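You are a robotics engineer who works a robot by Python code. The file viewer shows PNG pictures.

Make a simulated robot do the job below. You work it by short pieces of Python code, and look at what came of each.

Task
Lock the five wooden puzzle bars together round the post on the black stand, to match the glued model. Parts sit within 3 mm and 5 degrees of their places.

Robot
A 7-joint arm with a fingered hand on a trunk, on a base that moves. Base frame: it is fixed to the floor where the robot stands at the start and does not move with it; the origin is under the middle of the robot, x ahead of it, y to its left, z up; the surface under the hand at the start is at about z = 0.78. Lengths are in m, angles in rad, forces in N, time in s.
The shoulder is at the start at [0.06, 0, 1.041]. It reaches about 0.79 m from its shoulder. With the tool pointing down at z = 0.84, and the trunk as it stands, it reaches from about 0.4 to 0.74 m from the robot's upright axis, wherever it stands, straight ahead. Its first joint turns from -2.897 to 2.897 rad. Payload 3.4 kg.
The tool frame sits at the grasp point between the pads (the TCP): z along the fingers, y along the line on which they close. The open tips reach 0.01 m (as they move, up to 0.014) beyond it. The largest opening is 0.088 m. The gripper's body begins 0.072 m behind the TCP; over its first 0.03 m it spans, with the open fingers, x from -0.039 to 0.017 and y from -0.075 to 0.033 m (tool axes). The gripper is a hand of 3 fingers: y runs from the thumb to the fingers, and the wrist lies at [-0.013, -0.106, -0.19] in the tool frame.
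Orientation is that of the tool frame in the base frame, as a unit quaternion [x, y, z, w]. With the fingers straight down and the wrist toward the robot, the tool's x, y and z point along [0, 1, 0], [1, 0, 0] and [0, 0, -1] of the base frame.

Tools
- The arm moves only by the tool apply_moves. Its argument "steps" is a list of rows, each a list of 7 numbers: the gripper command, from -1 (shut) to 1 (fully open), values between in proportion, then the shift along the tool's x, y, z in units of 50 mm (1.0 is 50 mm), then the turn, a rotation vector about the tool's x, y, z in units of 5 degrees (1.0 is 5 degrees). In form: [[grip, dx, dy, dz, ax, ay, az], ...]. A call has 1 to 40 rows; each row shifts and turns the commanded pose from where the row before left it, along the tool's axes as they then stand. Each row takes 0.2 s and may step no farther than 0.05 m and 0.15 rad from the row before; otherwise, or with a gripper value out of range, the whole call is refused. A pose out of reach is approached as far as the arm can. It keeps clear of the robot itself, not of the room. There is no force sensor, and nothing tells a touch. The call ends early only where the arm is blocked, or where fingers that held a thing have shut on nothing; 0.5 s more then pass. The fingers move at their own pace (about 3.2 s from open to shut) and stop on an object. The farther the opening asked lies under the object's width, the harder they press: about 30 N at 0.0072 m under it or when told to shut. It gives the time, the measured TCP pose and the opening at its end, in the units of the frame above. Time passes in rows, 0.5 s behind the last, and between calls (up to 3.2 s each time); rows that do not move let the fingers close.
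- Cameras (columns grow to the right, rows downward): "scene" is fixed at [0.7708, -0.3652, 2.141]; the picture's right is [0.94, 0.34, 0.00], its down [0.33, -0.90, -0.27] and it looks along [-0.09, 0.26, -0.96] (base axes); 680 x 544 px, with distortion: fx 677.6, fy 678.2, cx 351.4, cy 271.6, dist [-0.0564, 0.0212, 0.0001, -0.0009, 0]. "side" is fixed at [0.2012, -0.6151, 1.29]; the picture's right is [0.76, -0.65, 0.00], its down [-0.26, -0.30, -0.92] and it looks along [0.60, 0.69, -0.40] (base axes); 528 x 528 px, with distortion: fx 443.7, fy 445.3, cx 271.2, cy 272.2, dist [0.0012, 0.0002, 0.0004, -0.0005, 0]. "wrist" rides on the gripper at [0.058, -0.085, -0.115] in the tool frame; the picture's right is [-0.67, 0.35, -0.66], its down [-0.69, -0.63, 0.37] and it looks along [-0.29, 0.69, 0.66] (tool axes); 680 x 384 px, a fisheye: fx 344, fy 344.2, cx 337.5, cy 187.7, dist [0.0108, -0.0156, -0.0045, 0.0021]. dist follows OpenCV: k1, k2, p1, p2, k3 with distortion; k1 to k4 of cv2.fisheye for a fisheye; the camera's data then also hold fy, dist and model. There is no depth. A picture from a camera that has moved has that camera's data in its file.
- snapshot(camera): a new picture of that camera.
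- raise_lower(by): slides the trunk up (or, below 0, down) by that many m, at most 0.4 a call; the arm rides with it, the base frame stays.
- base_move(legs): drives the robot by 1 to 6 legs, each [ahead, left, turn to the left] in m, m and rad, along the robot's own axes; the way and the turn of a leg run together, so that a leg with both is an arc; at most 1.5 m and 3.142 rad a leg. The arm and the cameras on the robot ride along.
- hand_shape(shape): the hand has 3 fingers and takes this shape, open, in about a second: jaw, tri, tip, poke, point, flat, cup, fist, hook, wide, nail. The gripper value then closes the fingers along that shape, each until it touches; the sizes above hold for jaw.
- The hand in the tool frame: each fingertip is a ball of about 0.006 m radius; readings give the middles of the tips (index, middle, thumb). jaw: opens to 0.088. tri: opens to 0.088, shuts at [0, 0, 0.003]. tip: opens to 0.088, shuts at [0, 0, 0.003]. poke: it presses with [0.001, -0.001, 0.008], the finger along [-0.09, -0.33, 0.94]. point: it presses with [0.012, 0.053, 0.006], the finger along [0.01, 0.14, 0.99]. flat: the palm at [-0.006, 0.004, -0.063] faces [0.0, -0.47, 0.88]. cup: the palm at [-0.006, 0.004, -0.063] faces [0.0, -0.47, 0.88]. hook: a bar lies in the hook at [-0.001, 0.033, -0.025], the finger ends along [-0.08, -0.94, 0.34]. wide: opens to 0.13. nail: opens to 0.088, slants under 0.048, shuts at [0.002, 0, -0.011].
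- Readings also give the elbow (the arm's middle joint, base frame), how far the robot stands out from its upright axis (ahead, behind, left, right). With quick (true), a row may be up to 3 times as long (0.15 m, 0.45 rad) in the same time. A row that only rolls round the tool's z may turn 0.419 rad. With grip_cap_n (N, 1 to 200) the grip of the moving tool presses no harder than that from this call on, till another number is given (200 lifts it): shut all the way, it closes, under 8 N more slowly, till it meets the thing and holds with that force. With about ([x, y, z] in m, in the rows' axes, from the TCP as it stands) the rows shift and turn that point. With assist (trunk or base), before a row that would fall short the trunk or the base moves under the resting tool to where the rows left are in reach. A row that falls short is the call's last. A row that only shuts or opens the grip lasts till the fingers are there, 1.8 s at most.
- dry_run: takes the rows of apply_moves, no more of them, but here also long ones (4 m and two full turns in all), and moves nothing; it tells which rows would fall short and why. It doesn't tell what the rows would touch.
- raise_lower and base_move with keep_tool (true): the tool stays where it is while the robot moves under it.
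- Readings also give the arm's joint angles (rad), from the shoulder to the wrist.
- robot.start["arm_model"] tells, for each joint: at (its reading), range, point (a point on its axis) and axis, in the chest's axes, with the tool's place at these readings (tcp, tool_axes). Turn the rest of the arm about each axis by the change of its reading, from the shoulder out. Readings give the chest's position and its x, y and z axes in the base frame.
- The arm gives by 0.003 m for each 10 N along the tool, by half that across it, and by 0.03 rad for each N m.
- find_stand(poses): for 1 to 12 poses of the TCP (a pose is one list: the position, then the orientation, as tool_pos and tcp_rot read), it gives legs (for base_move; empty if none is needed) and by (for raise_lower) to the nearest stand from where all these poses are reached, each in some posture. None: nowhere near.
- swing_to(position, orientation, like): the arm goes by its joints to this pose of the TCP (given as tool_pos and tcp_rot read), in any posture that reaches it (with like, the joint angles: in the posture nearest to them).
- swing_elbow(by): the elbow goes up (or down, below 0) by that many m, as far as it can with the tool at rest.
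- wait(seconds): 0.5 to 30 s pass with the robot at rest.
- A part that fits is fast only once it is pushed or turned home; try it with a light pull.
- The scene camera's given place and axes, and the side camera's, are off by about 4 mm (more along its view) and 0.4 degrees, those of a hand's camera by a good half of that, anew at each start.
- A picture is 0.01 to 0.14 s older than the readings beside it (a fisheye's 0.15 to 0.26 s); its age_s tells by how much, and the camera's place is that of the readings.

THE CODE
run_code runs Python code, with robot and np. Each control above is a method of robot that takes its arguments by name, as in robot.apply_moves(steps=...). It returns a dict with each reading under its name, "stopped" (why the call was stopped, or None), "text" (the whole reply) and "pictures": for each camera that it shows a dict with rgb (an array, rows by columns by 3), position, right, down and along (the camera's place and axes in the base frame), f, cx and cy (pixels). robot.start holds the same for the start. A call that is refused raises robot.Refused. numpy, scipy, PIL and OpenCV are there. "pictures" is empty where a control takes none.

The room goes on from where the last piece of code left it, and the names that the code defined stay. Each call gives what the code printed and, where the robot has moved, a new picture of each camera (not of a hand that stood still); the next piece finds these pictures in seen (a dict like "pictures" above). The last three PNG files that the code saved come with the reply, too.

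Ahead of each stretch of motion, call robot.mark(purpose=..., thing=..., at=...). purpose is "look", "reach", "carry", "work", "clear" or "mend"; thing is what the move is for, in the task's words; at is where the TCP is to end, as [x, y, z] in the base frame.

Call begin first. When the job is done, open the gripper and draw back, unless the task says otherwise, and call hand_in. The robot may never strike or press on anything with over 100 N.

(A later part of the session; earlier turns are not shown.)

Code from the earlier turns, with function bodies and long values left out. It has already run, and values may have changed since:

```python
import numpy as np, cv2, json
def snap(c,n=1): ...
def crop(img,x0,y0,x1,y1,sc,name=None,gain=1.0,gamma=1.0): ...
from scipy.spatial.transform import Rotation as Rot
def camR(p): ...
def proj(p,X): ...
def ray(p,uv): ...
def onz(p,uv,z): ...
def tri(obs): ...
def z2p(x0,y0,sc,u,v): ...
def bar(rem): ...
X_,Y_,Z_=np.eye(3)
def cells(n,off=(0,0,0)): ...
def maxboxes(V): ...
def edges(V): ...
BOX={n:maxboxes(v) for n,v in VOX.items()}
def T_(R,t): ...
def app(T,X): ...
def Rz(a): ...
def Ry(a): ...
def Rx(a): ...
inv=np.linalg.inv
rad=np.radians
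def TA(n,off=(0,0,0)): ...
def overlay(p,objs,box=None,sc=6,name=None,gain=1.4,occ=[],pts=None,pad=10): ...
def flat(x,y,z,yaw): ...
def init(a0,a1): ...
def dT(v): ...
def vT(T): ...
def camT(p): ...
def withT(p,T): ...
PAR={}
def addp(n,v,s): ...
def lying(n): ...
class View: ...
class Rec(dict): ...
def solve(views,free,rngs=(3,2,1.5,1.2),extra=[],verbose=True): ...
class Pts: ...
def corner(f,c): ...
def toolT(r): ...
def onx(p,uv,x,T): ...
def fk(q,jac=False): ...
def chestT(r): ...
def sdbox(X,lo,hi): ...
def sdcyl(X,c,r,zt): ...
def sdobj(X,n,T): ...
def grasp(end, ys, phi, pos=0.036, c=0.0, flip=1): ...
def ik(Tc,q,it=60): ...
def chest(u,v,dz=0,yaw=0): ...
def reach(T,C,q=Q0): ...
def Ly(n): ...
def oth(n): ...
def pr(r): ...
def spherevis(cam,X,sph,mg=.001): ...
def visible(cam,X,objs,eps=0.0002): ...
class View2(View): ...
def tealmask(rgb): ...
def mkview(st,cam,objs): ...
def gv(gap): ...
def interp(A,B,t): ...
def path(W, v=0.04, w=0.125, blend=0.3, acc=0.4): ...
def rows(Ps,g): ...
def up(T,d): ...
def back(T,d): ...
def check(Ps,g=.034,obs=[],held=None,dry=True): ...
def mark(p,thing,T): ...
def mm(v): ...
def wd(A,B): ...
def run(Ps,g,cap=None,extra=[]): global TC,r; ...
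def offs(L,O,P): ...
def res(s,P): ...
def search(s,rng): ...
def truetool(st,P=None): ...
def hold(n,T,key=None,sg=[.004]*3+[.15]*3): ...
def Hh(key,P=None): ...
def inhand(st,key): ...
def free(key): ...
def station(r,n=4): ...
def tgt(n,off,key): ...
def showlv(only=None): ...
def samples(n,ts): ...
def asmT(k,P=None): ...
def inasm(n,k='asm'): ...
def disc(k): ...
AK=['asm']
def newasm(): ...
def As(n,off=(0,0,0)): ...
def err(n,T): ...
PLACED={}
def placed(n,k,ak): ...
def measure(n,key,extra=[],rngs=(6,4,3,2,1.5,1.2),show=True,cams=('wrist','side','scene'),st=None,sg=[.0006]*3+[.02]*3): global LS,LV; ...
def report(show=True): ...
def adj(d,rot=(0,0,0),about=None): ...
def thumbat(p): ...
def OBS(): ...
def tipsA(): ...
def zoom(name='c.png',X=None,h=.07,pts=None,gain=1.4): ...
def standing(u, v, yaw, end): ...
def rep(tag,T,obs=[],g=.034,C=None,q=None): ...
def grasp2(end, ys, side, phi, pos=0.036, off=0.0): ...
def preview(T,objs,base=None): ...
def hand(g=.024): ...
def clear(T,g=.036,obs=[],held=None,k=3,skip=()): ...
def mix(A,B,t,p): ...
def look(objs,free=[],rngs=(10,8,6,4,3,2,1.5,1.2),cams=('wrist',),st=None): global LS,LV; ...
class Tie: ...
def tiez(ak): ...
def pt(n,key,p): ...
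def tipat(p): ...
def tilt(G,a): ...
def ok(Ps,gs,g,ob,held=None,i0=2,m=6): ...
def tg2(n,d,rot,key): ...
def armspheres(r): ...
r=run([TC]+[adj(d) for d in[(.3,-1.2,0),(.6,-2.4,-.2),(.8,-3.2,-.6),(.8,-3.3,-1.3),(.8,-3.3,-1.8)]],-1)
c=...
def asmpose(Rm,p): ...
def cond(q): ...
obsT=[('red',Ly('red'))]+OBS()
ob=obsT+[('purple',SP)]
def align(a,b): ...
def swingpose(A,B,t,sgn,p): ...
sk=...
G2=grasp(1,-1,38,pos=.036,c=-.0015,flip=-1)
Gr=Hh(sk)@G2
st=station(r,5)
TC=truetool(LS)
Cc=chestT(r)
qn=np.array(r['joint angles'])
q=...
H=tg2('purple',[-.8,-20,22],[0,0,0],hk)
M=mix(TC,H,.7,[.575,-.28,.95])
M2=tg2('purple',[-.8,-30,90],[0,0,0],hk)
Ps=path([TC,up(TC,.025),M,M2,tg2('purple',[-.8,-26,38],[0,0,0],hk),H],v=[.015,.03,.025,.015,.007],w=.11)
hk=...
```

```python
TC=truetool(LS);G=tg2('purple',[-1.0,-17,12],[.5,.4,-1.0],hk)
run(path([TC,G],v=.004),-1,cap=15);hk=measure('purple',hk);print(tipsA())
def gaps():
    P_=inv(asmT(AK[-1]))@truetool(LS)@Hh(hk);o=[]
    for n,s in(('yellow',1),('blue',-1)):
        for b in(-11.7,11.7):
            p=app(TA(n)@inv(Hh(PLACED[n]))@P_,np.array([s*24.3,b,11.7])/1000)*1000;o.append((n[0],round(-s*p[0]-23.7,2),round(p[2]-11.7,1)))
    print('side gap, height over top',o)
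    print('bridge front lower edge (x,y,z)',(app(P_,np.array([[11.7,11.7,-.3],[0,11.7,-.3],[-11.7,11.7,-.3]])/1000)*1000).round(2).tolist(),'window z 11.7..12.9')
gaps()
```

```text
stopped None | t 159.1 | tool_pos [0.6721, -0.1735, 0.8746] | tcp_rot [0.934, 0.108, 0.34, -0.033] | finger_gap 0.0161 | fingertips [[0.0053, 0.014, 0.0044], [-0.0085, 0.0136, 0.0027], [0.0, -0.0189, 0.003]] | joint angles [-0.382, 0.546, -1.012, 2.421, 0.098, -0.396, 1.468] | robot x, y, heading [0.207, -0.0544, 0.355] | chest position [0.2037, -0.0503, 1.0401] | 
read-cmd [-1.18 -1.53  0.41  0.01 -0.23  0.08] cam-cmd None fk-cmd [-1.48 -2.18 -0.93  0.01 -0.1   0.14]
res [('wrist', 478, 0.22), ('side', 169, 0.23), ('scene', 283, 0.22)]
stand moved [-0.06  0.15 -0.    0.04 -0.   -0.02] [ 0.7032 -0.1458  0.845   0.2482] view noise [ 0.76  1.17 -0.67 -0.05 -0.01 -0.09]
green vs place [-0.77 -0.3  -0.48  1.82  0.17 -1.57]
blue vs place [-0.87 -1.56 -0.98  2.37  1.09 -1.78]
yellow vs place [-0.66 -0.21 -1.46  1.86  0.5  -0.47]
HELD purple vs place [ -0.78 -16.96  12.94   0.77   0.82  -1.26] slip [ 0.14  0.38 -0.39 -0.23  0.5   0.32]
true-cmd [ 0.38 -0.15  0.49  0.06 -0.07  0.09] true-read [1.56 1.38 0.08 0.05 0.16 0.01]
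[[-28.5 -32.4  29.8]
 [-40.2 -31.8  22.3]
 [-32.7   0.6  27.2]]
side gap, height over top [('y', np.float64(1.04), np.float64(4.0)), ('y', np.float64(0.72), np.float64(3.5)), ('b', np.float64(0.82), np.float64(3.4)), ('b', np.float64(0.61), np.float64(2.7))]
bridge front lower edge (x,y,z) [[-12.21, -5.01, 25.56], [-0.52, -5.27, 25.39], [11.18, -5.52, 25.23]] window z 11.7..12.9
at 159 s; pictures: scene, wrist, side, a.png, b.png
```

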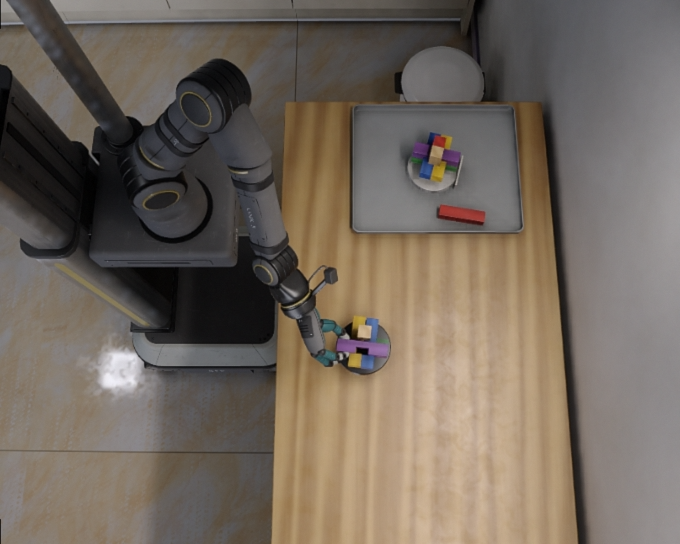

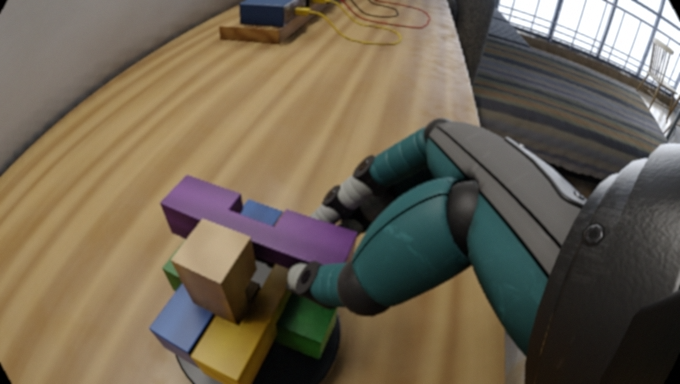

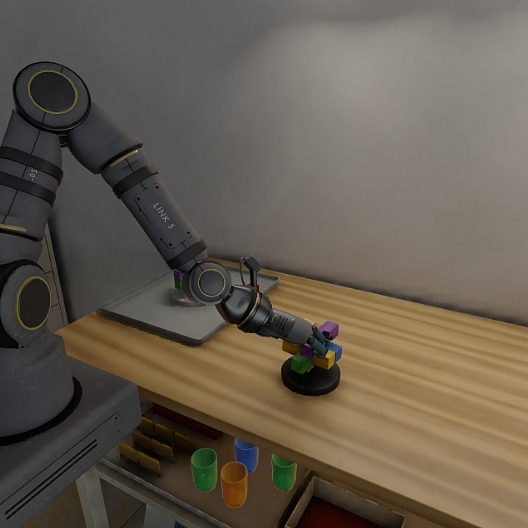

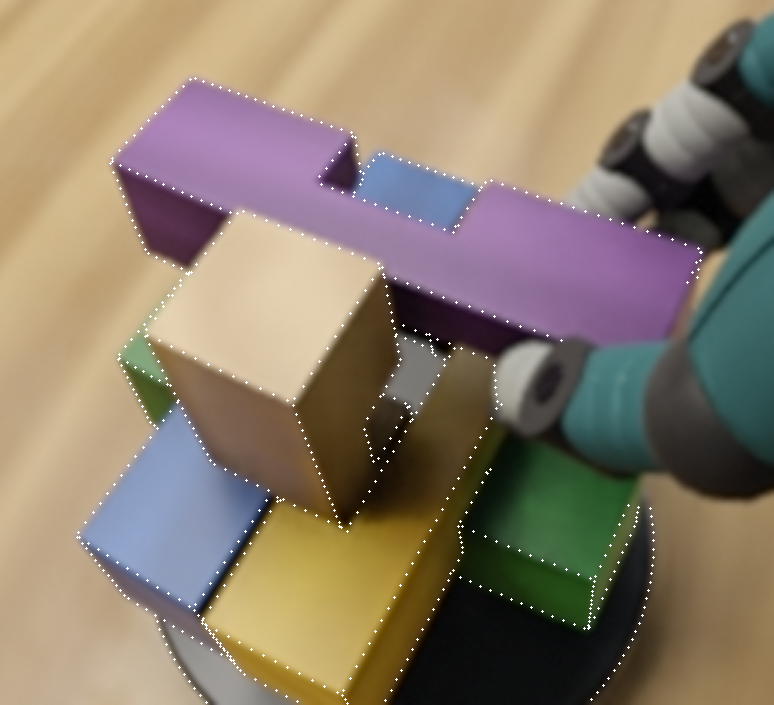

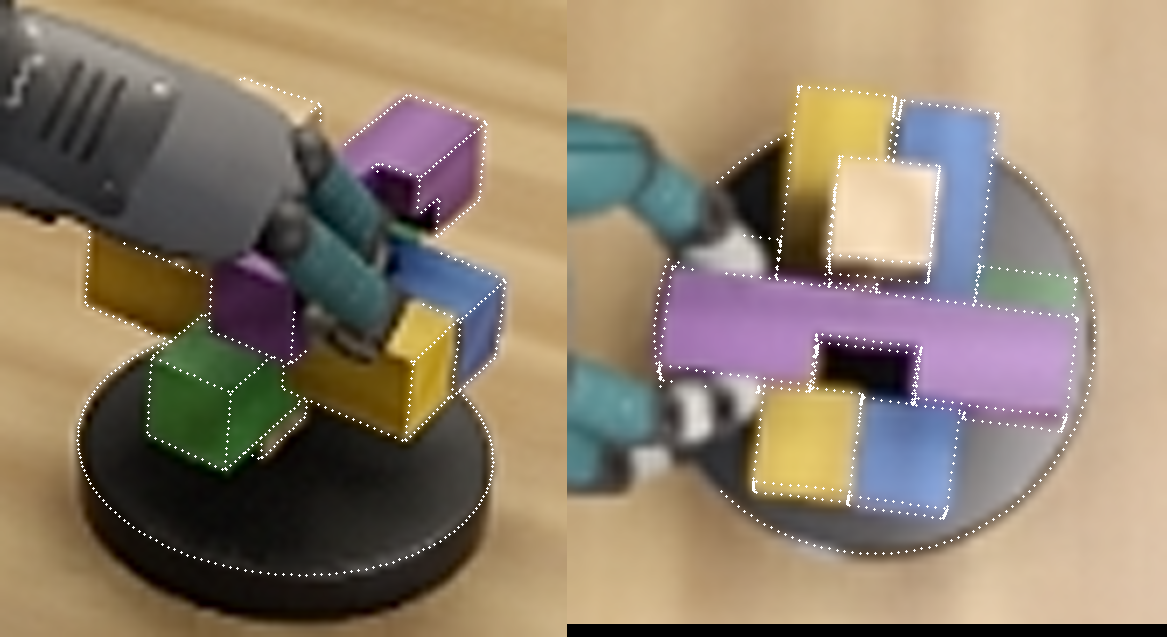

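```python
TC=truetool(LS);G=tg2('purple',[-.85,-15.7,6],[.6,.4,-1.0],hk)
run(path([TC,G],v=.004),-1,cap=15);hk=measure('purple',hk,show=False);gaps()
e=err('purple',truetool(LS)@Hh(hk))
if e[2]<7.6 and abs(e[4])<1.5:
    TC=truetool(LS);G=tg2('purple',[-.8,-14.2,0],[.5,.1,-.8],hk)
    run(path([TC,G],v=.004),-1,cap=15);hk=measure('purple',hk,show=False);gaps()
showlv();print(tipsA())
```

```text
stopped None | t 160.3 | tool_pos [0.6709, -0.1718, 0.866] | tcp_rot [0.934, 0.107, 0.34, -0.034] | finger_gap 0.016 | fingertips [[0.0053, 0.014, 0.0044], [-0.0085, 0.0136, 0.0027], [0.0, -0.0189, 0.003]] | joint angles [-0.361, 0.572, -0.983, 2.421, 0.105, -0.419, 1.484] | robot x, y, heading [0.207, -0.0544, 0.355] | chest position [0.2038, -0.0503, 1.0401] | 
read-cmd [-2.4  -0.74 -1.49  0.16  0.3  -0.33] cam-cmd None fk-cmd [-2.17 -2.69 -1.36  0.04  0.34 -0.35]
res [('wrist', 485, 0.19), ('side', 175, 0.18), ('scene', 293, 0.23)]
stand moved [ 0.   -0.12  0.    0.04 -0.01 -0.01] [ 0.7032 -0.146   0.845   0.2488] view noise [-0.08  0.21 -0.06 -0.01 -0.   -0.03]
green vs place [-0.75 -0.38 -0.55  1.77 -0.1  -1.54]
blue vs place [-1.07 -1.56 -0.88  2.42  1.75 -1.77]
yellow vs place [-0.73 -0.19 -1.28  1.85  0.34 -0.77]
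HELD purple vs place [ -1.03 -15.62   6.42   0.84  -1.    -1.08] slip [-0.01 -0.13 -0.71 -0.11 -1.84 -0.26]
true-cmd [-0.24  0.21 -0.02  0.04  0.47 -0.29] true-read [ 2.15  0.95  1.47 -0.13  0.17  0.05]
side gap, height over top [('y', np.float64(0.6), np.float64(-3.5)), ('y', np.float64(0.48), np.float64(-3.9)), ('b', np.float64(1.15), np.float64(-2.4)), ('b', np.float64(0.87), np.float64(-3.0))]
bridge front lower edge (x,y,z) [[-12.52, -3.71, 18.69], [-0.82, -3.93, 18.89], [10.88, -4.15, 19.09]] window z 11.7..12.9
stopped None | t 161.4 | tool_pos [0.6726, -0.171, 0.8616] | tcp_rot [0.935, 0.115, 0.333, -0.029] | finger_gap 0.016 | fingertips [[0.0053, 0.014, 0.0044], [-0.0085, 0.0136, 0.0027], [0.0, -0.0189, 0.003]] | joint angles [-0.356, 0.597, -0.967, 2.412, 0.108, -0.422, 1.482] | robot x, y, heading [0.207, -0.0544, 0.355] | chest position [0.2038, -0.0503, 1.0401] | 
read-cmd [-0.45 -1.46 -0.12 -0.21 -0.46  0.35] cam-cmd None fk-cmd [-0.74 -2.13 -1.34 -0.1  -0.34  0.36]
res [('wrist', 484, 0.19), ('side', 167, 0.18), ('scene', 291, 0.23)]
stand moved [ 0.03 -0.04 -0.   -0.07 -0.02  0.02] [ 0.7032 -0.146   0.845   0.2475] view noise [ 0.35 -0.88 -0.47  0.04  0.09 -0.01]
green vs place [-0.75 -0.4  -0.56  1.62 -0.07 -1.5 ]
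blue vs place [-1.11 -1.52 -0.92  2.43  1.97 -1.65]
yellow vs place [-0.71 -0.21 -1.23  1.89  0.45 -0.67]
HELD purple vs place [ -0.47 -14.36  -0.33   0.48   0.45  -0.19] slip [ 0.15  0.1   0.65 -0.15  0.83 -0.28]
true-cmd [ 0.55 -0.32  0.05 -0.07 -0.48  0.25] true-read [ 1.    1.15  0.18  0.14 -0.02 -0.09]
side gap, height over top [('y', np.float64(0.2), np.float64(-9.7)), ('y', np.float64(0.39), np.float64(-10.2)), ('b', np.float64(1.77), np.float64(-9.6)), ('b', np.float64(1.18), np.float64(-10.4))]
bridge front lower edge (x,y,z) [[-12.12, -2.62, 12.16], [-0.42, -2.66, 12.07], [11.28, -2.7, 11.97]] window z 11.7..12.9
[[-27.8 -30.   16.9]
 [-39.6 -29.6   9.6]
 [-32.4   2.9  14. ]]
at 161 s; pictures: scene, wrist, side, a.png, b.png
```

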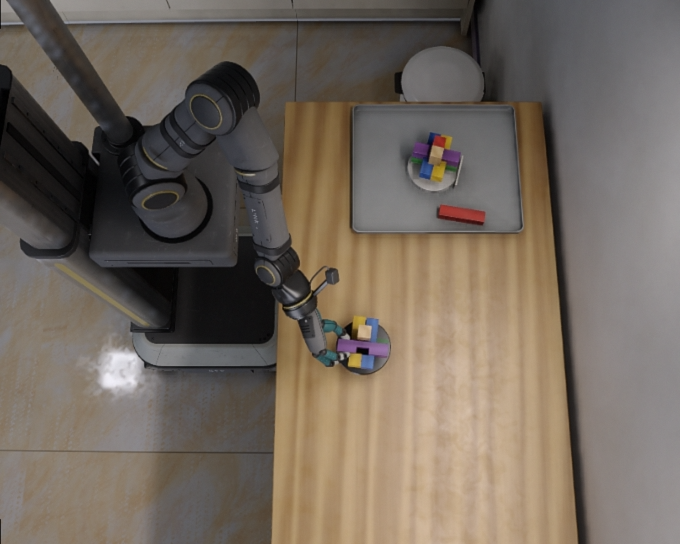

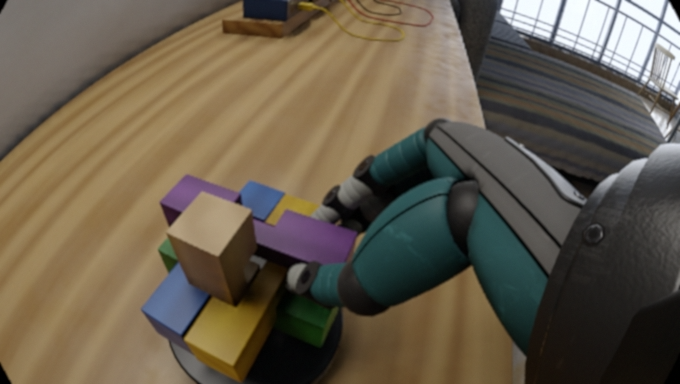

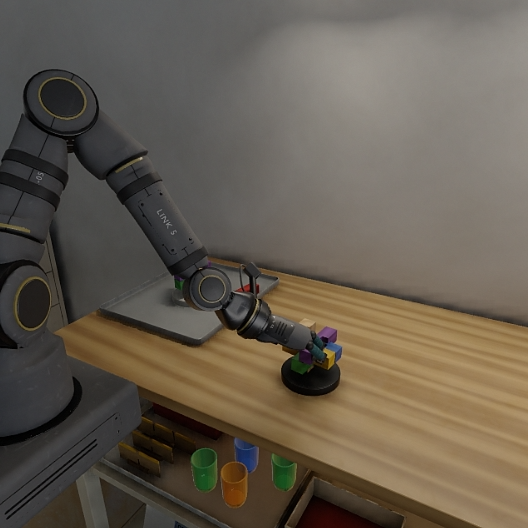

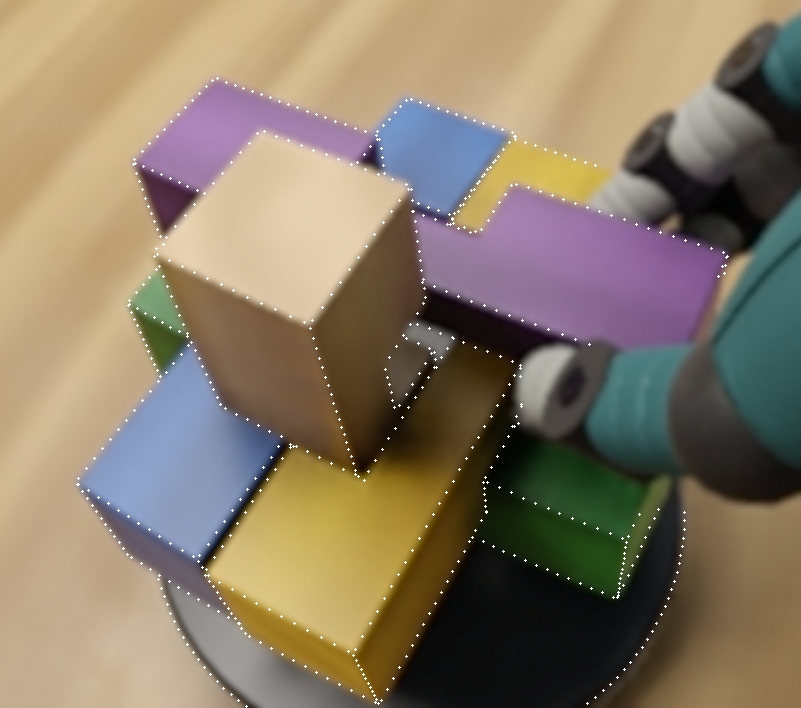

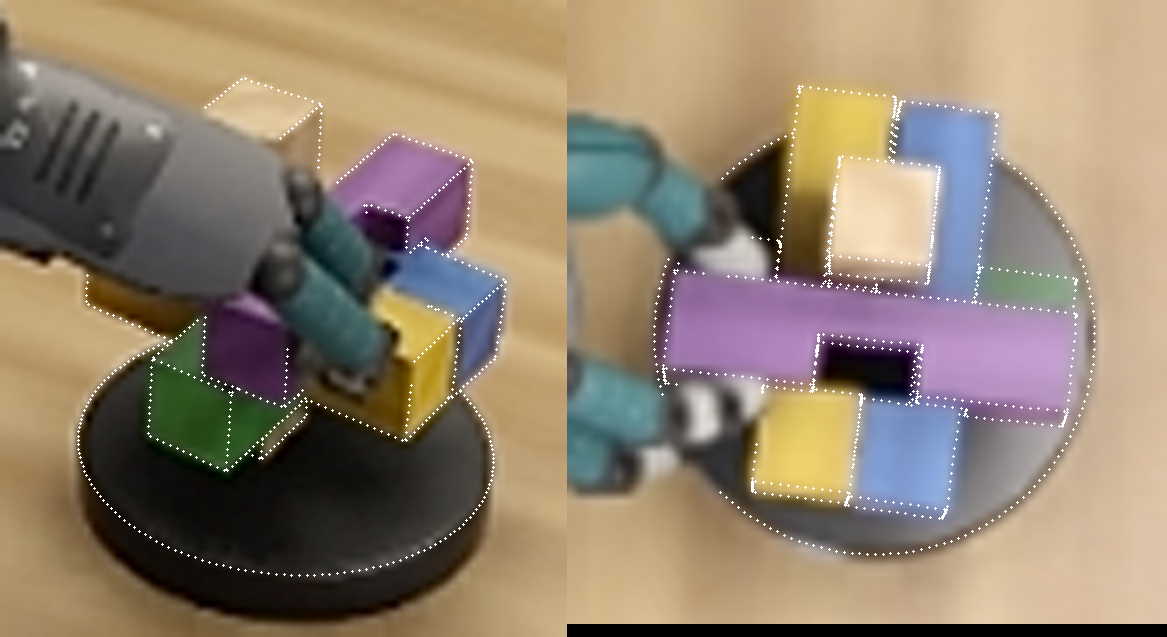

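```python
TC=truetool(LS);G=adj([-.1,7,.15])
run(path([TC,G],v=.003),-1,cap=15);hk=measure('purple',hk);gaps();print(tipsA())
```

```text
stopped None | t 162.5 | tool_pos [0.6711, -0.1643, 0.86] | tcp_rot [0.935, 0.115, 0.333, -0.029] | finger_gap 0.016 | fingertips [[0.0053, 0.014, 0.0044], [-0.0085, 0.0136, 0.0027], [0.0, -0.0189, 0.003]] | joint angles [-0.394, 0.597, -0.981, 2.428, 0.14, -0.421, 1.473] | robot x, y, heading [0.207, -0.0544, 0.355] | chest position [0.2039, -0.0503, 1.0401] | 
read-cmd [-0.69 -1.21 -1.93 -0.14  0.02  0.09] cam-cmd None fk-cmd [-2.05 -2.71 -1.58 -0.05  0.06 -0.04]
res [('wrist', 441, 0.19), ('side', 175, 0.19), ('scene', 281, 0.22)]
stand moved [-0.01  0.05 -0.    0.05  0.   -0.02] [ 0.7032 -0.1459  0.845   0.2484] view noise [ 1.44  0.8   0.48 -0.02 -0.07 -0.08]
green vs place [-0.67 -0.34 -0.49  1.53 -0.32 -1.02]
blue vs place [-1.1  -1.36 -0.84  2.19  1.71 -1.08]
yellow vs place [-0.67 -0.3  -1.21  1.72  0.34 -0.17]
HELD purple vs place [-1.23 -8.01 -0.18  0.29  0.01 -0.95] slip [ 0.38  0.12 -1.02  0.14 -0.61  0.6 ]
true-cmd [-0.11 -0.7  -0.95 -0.06  0.12 -0.11] true-read [ 0.57  0.51  0.98  0.09  0.1  -0.2 ]
side gap, height over top [('y', np.float64(1.3), np.float64(-9.9)), ('y', np.float64(0.98), np.float64(-10.5)), ('b', np.float64(0.57), np.float64(-9.7)), ('b', np.float64(0.53), np.float64(-10.5))]
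bridge front lower edge (x,y,z) [[-12.73, 3.88, 12.18], [-1.04, 3.69, 12.18], [10.66, 3.49, 12.18]] window z 11.7..12.9
[[-28.3 -23.6  16.2]
 [-40.1 -23.2   8.8]
 [-32.8   9.3  13.3]]
at 162 s; pictures: scene, wrist, side, a.png, b.png
```

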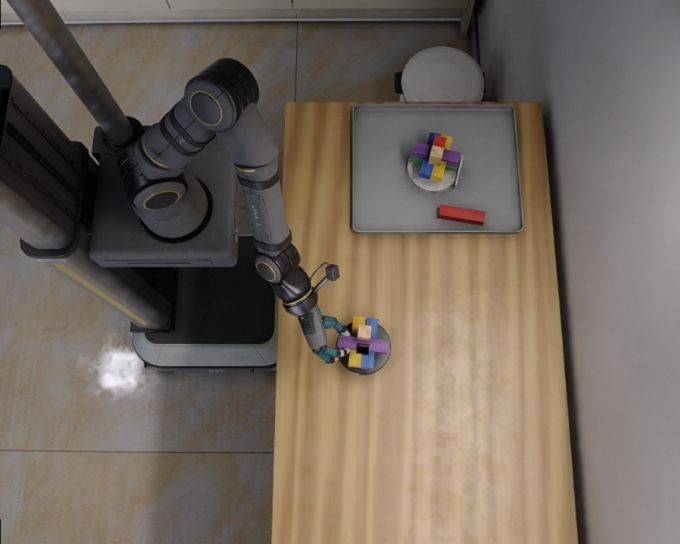

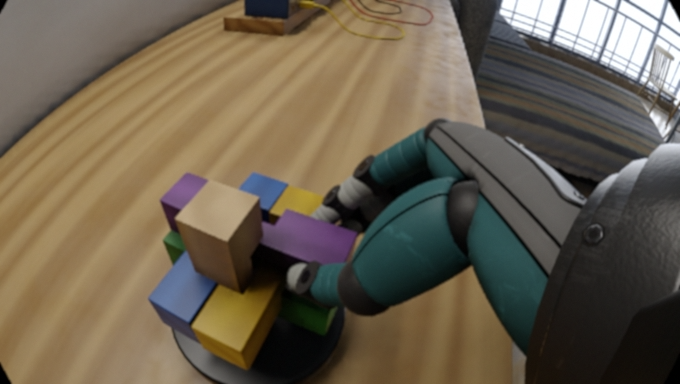

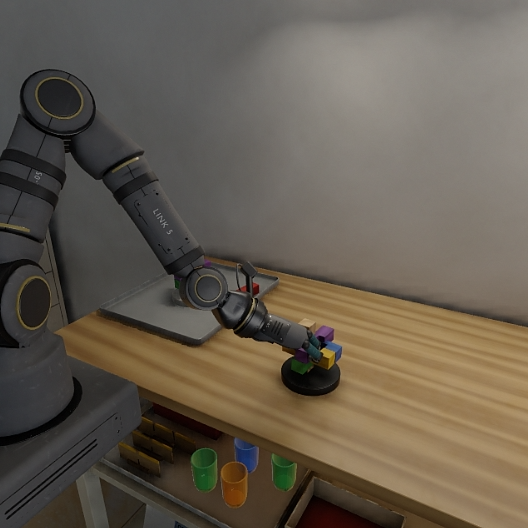

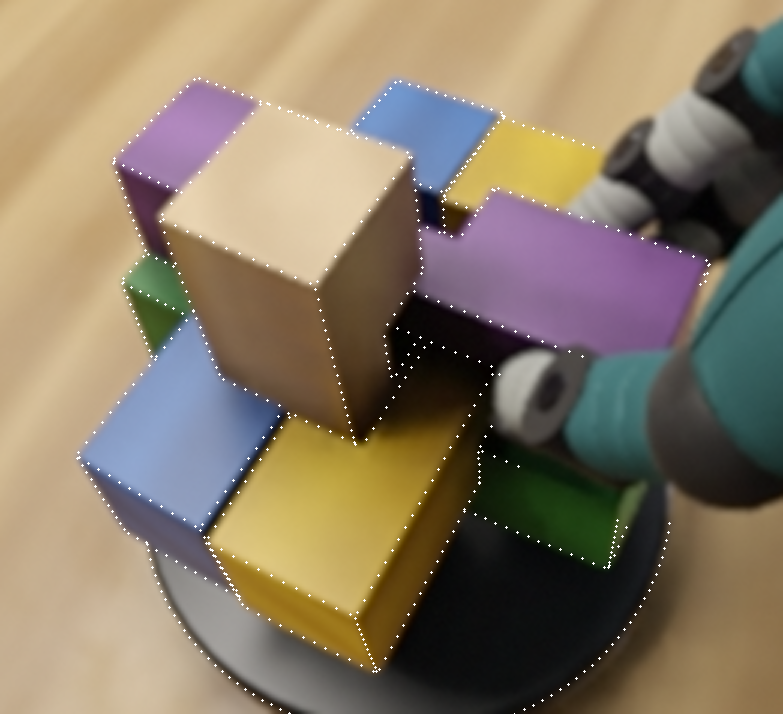

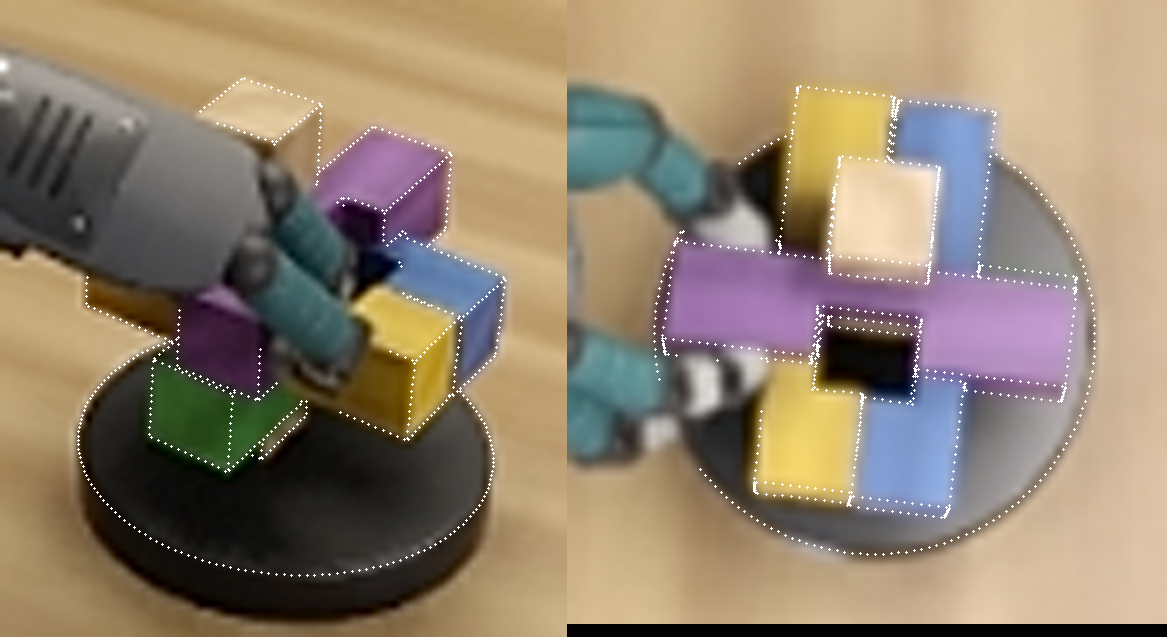

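```python
TC=truetool(LS);G=adj([.5,8.7,.5],[0,0,.5],about=(TC@Hh(hk))[:3,3])
run(path([TC,G],v=.003),-1,cap=15);hk=measure('purple',hk);gaps();print(tipsA())
```

```text
stopped None | t 163.9 | tool_pos [0.6689, -0.1567, 0.8614] | tcp_rot [0.935, 0.118, 0.333, -0.03] | finger_gap 0.016 | fingertips [[0.0053, 0.014, 0.0044], [-0.0086, 0.013, 0.0034], [0.0012, -0.0185, 0.0028]] | joint angles [-0.456, 0.606, -1.014, 2.443, 0.141, -0.414, 1.497] | robot x, y, heading [0.207, -0.0544, 0.355] | chest position [0.2043, -0.0499, 1.0396] | 
read-cmd [-1.21 -1.18 -0.08 -0.09 -0.1   0.06] cam-cmd None fk-cmd [-1.41 -0.9  -0.71 -0.02 -0.03  0.1 ]
res [('wrist', 431, 0.19), ('side', 185, 0.19), ('scene', 323, 0.23)]
stand moved [-0.25  0.01 -0.    0.    0.01 -0.01] [ 0.703  -0.1459  0.845   0.2484] view noise [-0.1   0.6   0.05 -0.09 -0.04  0.03]
green vs place [-1.   -0.14 -0.65  1.35 -0.08 -0.84]
blue vs place [-0.94 -1.37 -0.9   2.19  1.71 -1.18]
yellow vs place [-0.65 -0.37 -1.3   1.65  0.39 -0.31]
HELD purple vs place [-0.67 -0.05 -0.31  0.37  0.58 -0.98] slip [-0.32 -1.06  1.23 -0.06  0.55  0.45]
true-cmd [-0.58  0.3   0.62  0.02  0.03 -0.08] true-read [ 0.62  1.48  0.7   0.11  0.13 -0.14]
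side gap, height over top [('y', np.float64(0.88), np.float64(-10.0)), ('y', np.float64(0.61), np.float64(-10.5)), ('b', np.float64(0.73), np.float64(-10.4)), ('b', np.float64(0.67), np.float64(-11.1))]
bridge front lower edge (x,y,z) [[-12.16, 11.85, 12.18], [-0.46, 11.65, 12.06], [11.23, 11.45, 11.94]] window z 11.7..12.9
[[-27.9 -14.8  17.3]
 [-39.3 -13.9   9.3]
 [-31.9  17.7  15.3]]
at 164 s; pictures: scene, wrist, side, a.png, b.png
```

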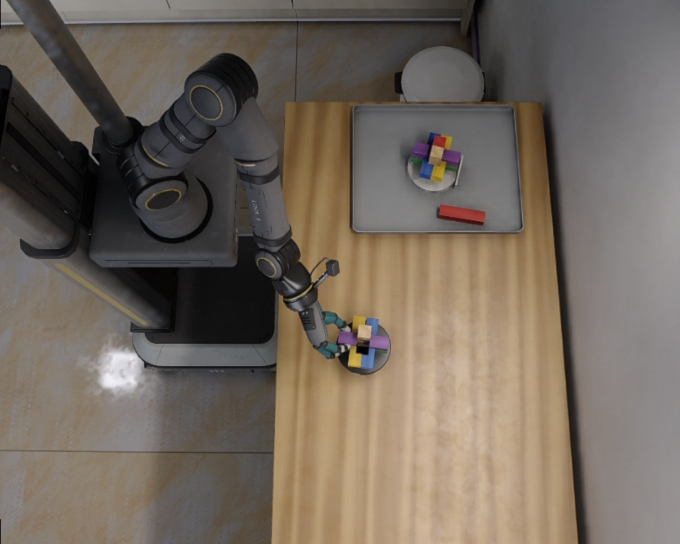

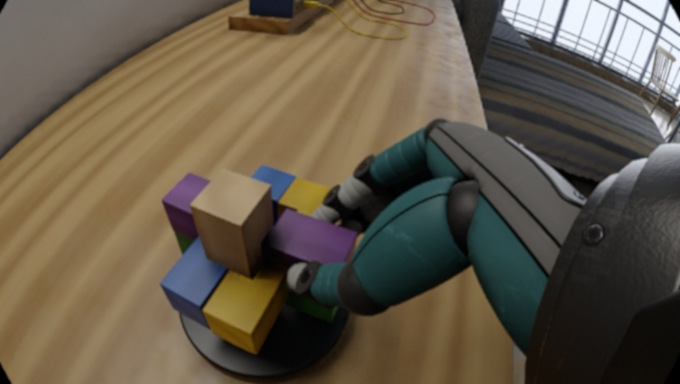

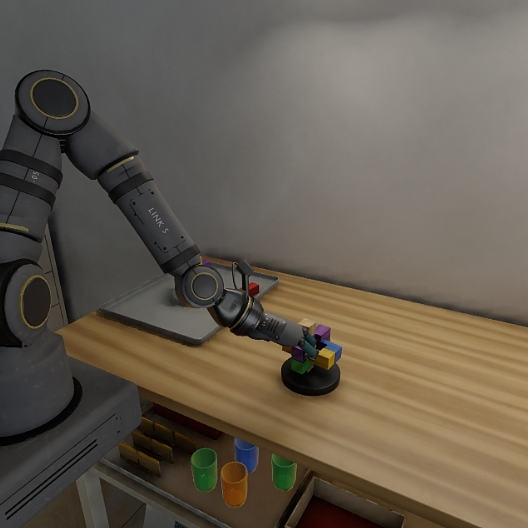

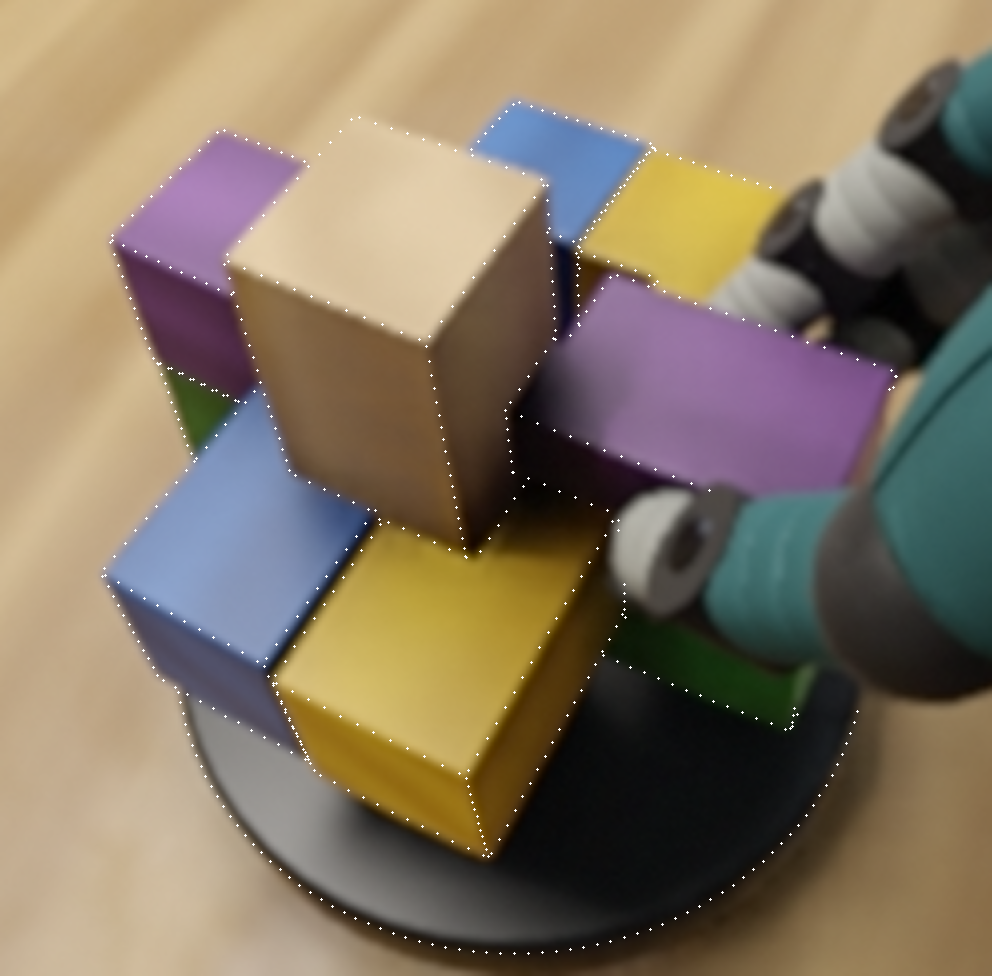

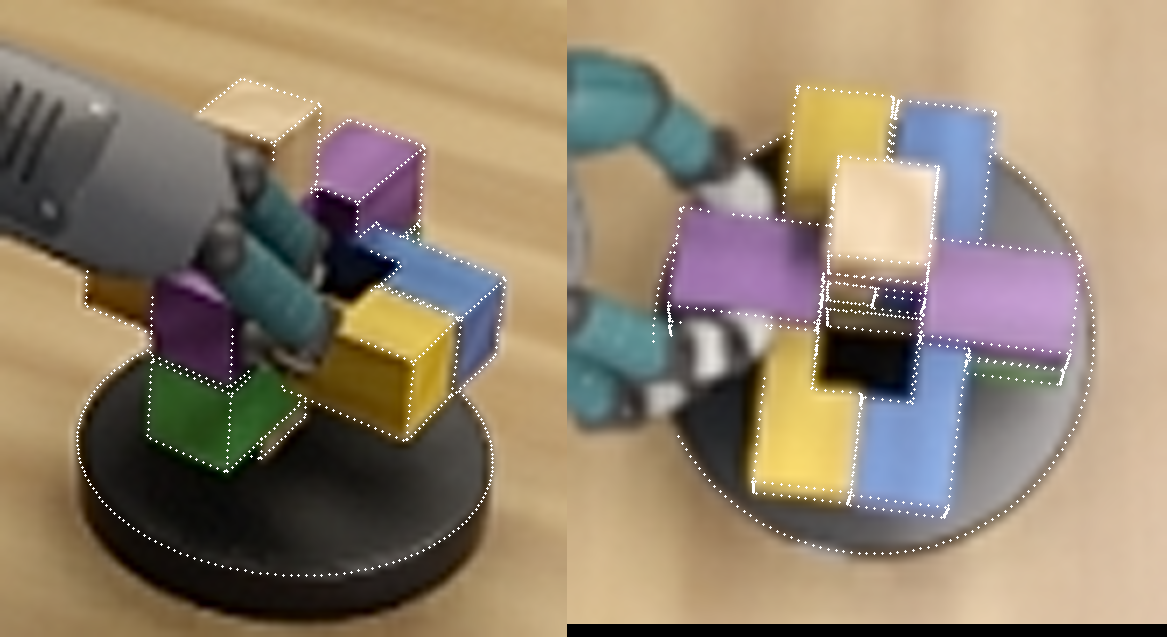

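```python
TC=truetool(LS);mark('clear','purple bar',TC)
PLACED['purple']=hold('purple',inv(asmT(AK[-1]))@TC@Hh(hk))
run([TC,TC],gv(.034));measure(None,None,sg=[.001]*3+[.03]*3);print(tipsA())
```

```text
stopped None | t 165.3 | tool_pos [0.6682, -0.1557, 0.8629] | tcp_rot [0.935, 0.119, 0.333, -0.031] | finger_gap 0.0324 | fingertips [[0.0051, 0.0226, 0.0039], [-0.0091, 0.0223, 0.0035], [0.0002, -0.0243, 0.0035]] | joint angles [-0.456, 0.604, -1.014, 2.445, 0.14, -0.415, 1.497] | robot x, y, heading [0.207, -0.0543, 0.355] | chest position [0.2041, -0.0495, 1.0396] | 
read-cmd [-1.32 -0.48  0.8  -0.04 -0.12  0.29] cam-cmd None fk-cmd [-1.48 -0.62 -1.27  0.02 -0.07  0.2 ]
res [('wrist', 396, 0.17), ('side', 179, 0.17), ('scene', 337, 0.24)]
stand moved [-0.07  0.14 -0.   -0.34  0.01 -0.03] [ 0.7029 -0.1458  0.845   0.2425] view noise [ 0.15  0.13  1.13 -0.05 -0.11 -0.05]
green vs place [-0.86 -0.48 -0.06  1.66 -0.79 -1.39]
blue vs place [-0.67 -1.66 -0.82  2.01 -0.46 -1.98]
yellow vs place [-0.55 -0.19 -1.29  1.38  0.51 -1.58]
purple vs place [-0.68 -0.39 -0.86  0.72  0.1  -2.75]
true-cmd [-0.49  1.2  -0.22  0.02  0.    0.11] true-read [ 0.84  1.68 -1.03  0.06  0.12 -0.18]
[[-28.4 -22.4  17.5]
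 [-39.7 -22.3   8.9]
 [-32.5  24.4  13.8]]
at 165 s; pictures: scene, wrist, side, a.png, b.png
```

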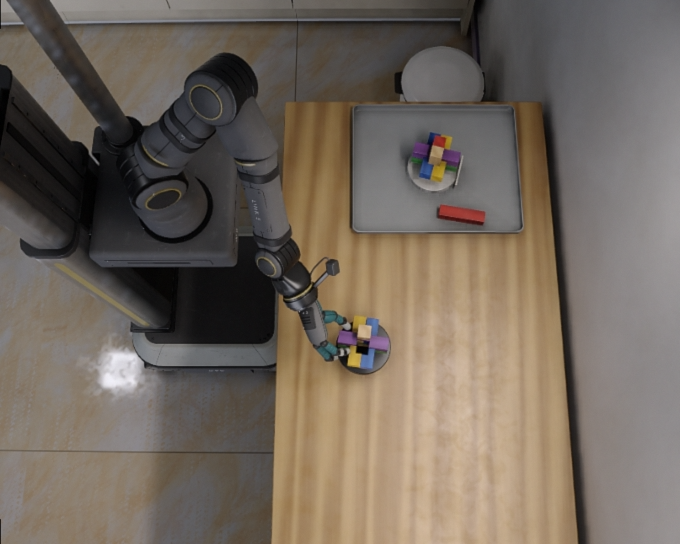

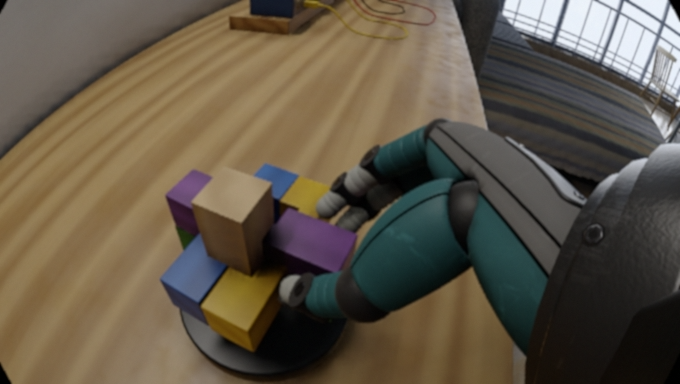

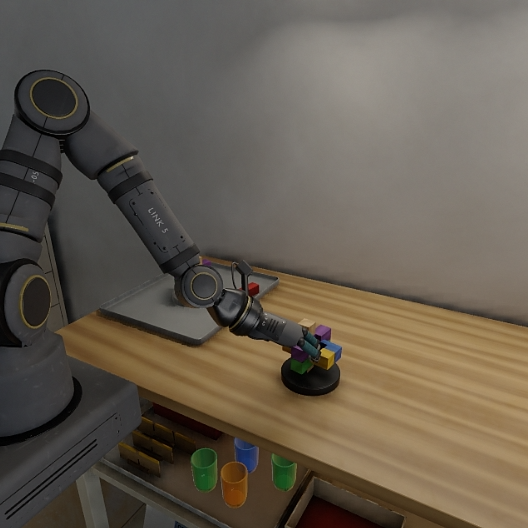

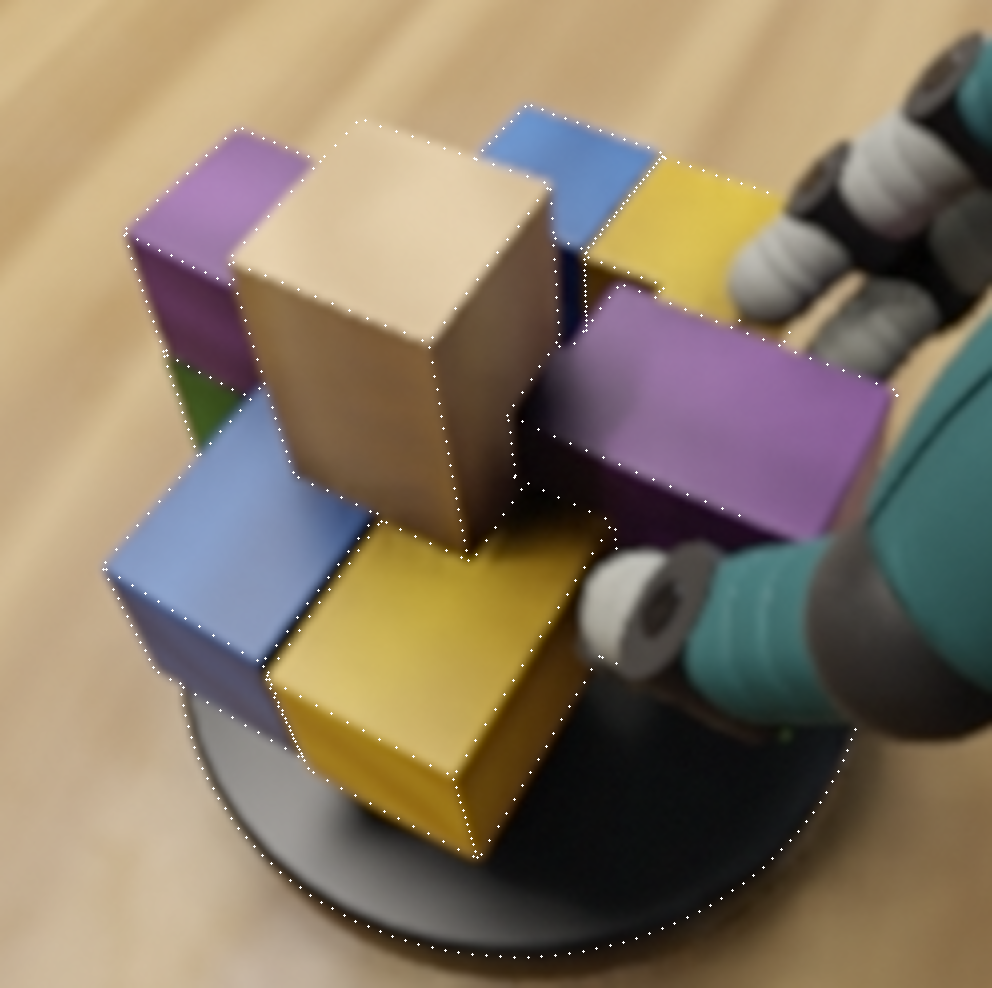

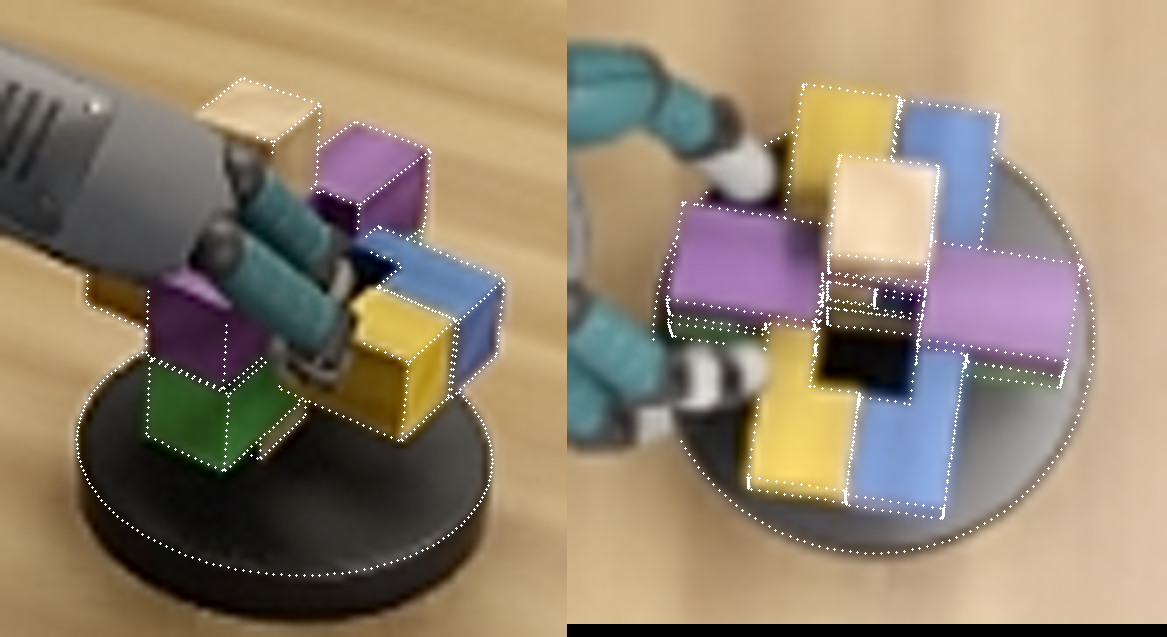

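```python
from scipy.optimize import linprog
def surf(n,step=3.):
    o=[]
    for b in BOX[n]:
        g=[np.linspace(b[0][i]*12,b[1][i]*12,max(2,int((b[1][i]-b[0][i])*12/step)+1)) for i in range(3)]
        o.append(np.stack(np.meshgrid(*g),-1).reshape(-1,3))
    return np.vstack(o)/1000
WALL={}
for n in['post','green','blue','yellow','purple']:
    L=surf(n);p=app(TA(n),L)*1000-[0,-12,0];w=[]
    for ax in(0,1):
        for s in(-1,1):
            m=(np.abs(s*p[:,ax]-12.3)<.25)&(np.abs(p[:,1-ax])<12.0)
            if m.any(): w.append((ax,s,L[m]))
    WALL[n]=w
def hole(poses,zmin=-50,verbose=True):
    A_=[];b_=[];tag=[]
    for n,T in poses.items():
        for ax,s,L in WALL[n]:
            p=app(T,L)*1000-[0,-12,0];p=p[p[:,2]>zmin]
            for x,y,z in p:
                d=[1,0,0,z,-y] if ax==0 else [0,1,-z,0,x]
                A_.append([s*v for v in d]+[1]);b_.append(s*(x,y)[ax]-11.7);tag.append(n+'-+'[s>0]+'XY'[ax])
    R_=linprog([0,0,0,0,0,-1],A_ub=A_,b_ub=b_,bounds=[(None,None)]*6);x=R_.x
    if verbose: print('gap each side %.2f'%x[5],'red at',x[:2].round(2),np.degrees(x[2:5]).round(2),sorted({t for t,s in zip(tag,R_.slack) if s<.02}))
    return x
def cur(): return dict(post=TA('post'),**{n:Hh(k) for n,k in PLACED.items() if n!='red'})
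def off(n,d,rot): 
    T=TA(n,np.array(d)/1000);T[:3,:3]=Rot.from_rotvec(rad(rot)).as_matrix()@T[:3,:3];return T
hole({n:TA(n) for n in WALL})
c=cur();hole(c)
c['blue']=off('blue',[-.67,-.1,-.8],[2,0,-1.9]);hole(c)
c['purple']=off('purple',[-.67,.3,-.8],[.7,0,-.5]);hole(c)
c['green']=off('green',[-.8,.2,-.4],[1.6,0,-.5]);c['blue']=off('blue',[-.67,.1,-.8],[2,0,-1.]);c['yellow']=off('yellow',[-.6,-.2,-1.2],[1.5,0,-.8]);hole(c)
```

```text
Traceback (most recent call last):
  File "code92", line 30, in <module>
    hole({n:TA(n) for n in WALL})
    ~~~~^^^^^^^^^^^^^^^^^^^^^^^^^
  File "code92", line 24, in hole
    R_=linprog([0,0,0,0,0,-1],A_ub=A_,b_ub=b_,bounds=[(None,None)]*6);x=R_.x
ValueError: Invalid input for linprog: A_ub must have exactly two dimensions, and the number of columns in A_ub must be equal to the size of c
at 165 s; pictures: none, as the robot has not moved
```

```python
print(BOX['purple'],PAR['cl'])
for n in WALL:
    L=surf(n);p=app(TA(n),L)*1000-[0,-12,0];w=[]
    for ax in(0,1):
        for s in(-1,1):
            m=(np.abs(s*p[:,ax]-12)<.05)&(np.abs(p[:,1-ax])<12.05)
            q=p[m].copy();q[:,ax]=s*12.3;q[:,1-ax]=np.clip(q[:,1-ax],-11.7,11.7)
            q=app(inv(TA(n)),(q+[0,-12,0])/1000)
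            if len(q): q=q[sdobj(q,n,np.eye(4))<1e-5]
            if len(q): w.append((ax,s,q))
    WALL[n]=w;print(n,[(a,s,len(q)) for a,s,q in w])
hole({n:TA(n) for n in WALL})
c=cur();hole(c)
c['blue']=off('blue',[-.67,-.1,-.8],[2,0,-1.9]);hole(c)
c['purple']=off('purple',[-.67,.3,-.8],[.7,0,-.5]);hole(c)
c['green']=off('green',[-.8,.2,-.4],[1.6,0,-.5]);c['blue']=off('blue',[-.67,.1,-.8],[2,0,-1.]);c['yellow']=off('yellow',[-.6,-.2,-1.2],[1.5,0,-.8]);hole(c)
```

```text
[[[-4. -1. -1.]
  [-2.  1.  1.]]

 [[-4. -1. -1.]
  [-1.  1.  0.]]

 [[-4.  0. -1.]
  [ 4.  1.  0.]]

 [[ 1. -1. -1.]
  [ 4.  1.  0.]]

 [[ 2. -1. -1.]
  [ 4.  1.  1.]]] [0.0003 0.0003 0.0003 0.0003]
post [(1, 1, 207)]
green [(0, -1, 75), (0, 1, 30), (1, 1, 60)]
blue [(0, 1, 99), (1, -1, 54), (1, 1, 54)]
yellow [(0, -1, 104), (1, -1, 59)]
purple [(0, -1, 30), (0, 1, 30), (1, 1, 55)]
gap each side 0.60 red at [-0. -0.] [-0. -0. -0.] ['blue+X', 'blue+Y', 'blue-Y', 'green+X', 'green+Y', 'green-X', 'post+Y', 'purple+X', 'purple+Y', 'purple-X', 'yellow-X', 'yellow-Y']
gap each side 0.16 red at [-0.82 -1.  ] [ 1.24  0.11 -1.98] ['blue+Y', 'post+Y', 'purple+X', 'yellow-Y']
gap each side -0.03 red at [-0.59 -0.01] [ 0.35 -0.13 -1.66] ['blue-Y', 'green+X', 'green+Y', 'post+Y', 'purple+X', 'purple+Y']
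gap each side -0.00 red at [-1.41  0.02] [ 0.35  0.41 -1.4 ] ['blue-Y', 'green+Y', 'green-X', 'post+Y', 'yellow-X']
gap each side 0.15 red at [-0.5   0.29] [-0.    0.11 -0.79] ['blue+X', 'blue+Y', 'blue-Y', 'green+X', 'post+Y']
at 165 s; pictures: none, as the robot has not moved
```

```python
TC=truetool(LS);A=asmT(AK[-1]);Cc=chestT(r);qn=np.array(r['joint angles'])
Rp=Rx(rad(12))@np.c_[Y_,X_,-Z_]@Rx(rad(18));TH=np.array([.005,.0226,.0039])
Pe=tipat([9.5,-59,-1.5]);rep('push',Pe,OBS())
B1=adj([-16,0,26]);M=interp(TC,Pe,.7);M[:3,3]=app(A,np.array([-30,-52,48])/1000)
Ps=path([TC,B1,M,tipat([9,-72,20]),tipat([8.5,-68,-1]),Pe],v=[.012,.03,.02,.012,.004],w=.125)
check(Ps,.033,OBS());print(clear(tipat([9.5,-54,-1.5]),.033,[o for o in OBS() if o[0]!='blue']))
q=qn
for T in Ps[::3]: m,q=reach(T,Cc,q);print(m,q.round(2),cond(q))
```

```text
push [(1, 'blue'), (10, 'yellow'), (38, 'green')] w [ 0.54 -0.5   1.06] 0.69 [ 0.28  1.06 -1.    1.36 -1.84 -1.32  1.8 ]
22 rows; clearance 3pu 3pu 3pu 10pu 11pu 12pu 12pu 13pu 14pu 15pu 18pu 22pu 27pu 27bl 25bl 21bl 19bl 18bl 14bl 10bl 6bl 3bl 1bl
every row is in reach
fingertips at the last pose, as now bent (base frame): [[0.726, -0.203, 0.843], [0.73, -0.216, 0.841], [0.685, -0.221, 0.857]]
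[(6, 'yellow'), (33, 'green'), (33, 'purple')]
0.12 [-0.02  0.38 -0.57  2.44  0.52 -0.49  0.91] 0.042
0.06 [ 0.08  0.22 -0.5   2.5   0.6  -0.47  0.72] 0.036
0.16 [ 0.58  0.19 -0.2   2.4  -0.2  -0.3   0.96] 0.028
0.36 [ 0.8   0.27 -0.11  2.2  -1.48 -0.3   1.83] 0.024
0.63 [ 0.07  0.67 -1.05  1.93 -1.65 -0.92  1.97] 0.075
0.81 [ 0.2   0.89 -1.05  1.61 -1.77 -1.2   1.9 ] 0.08
0.65 [ 0.31  1.07 -1.02  1.3  -1.85 -1.35  1.82] 0.07
0.69 [ 0.28  1.07 -1.    1.35 -1.84 -1.32  1.8 ] 0.073
at 165 s; pictures: scene, wrist, side
```

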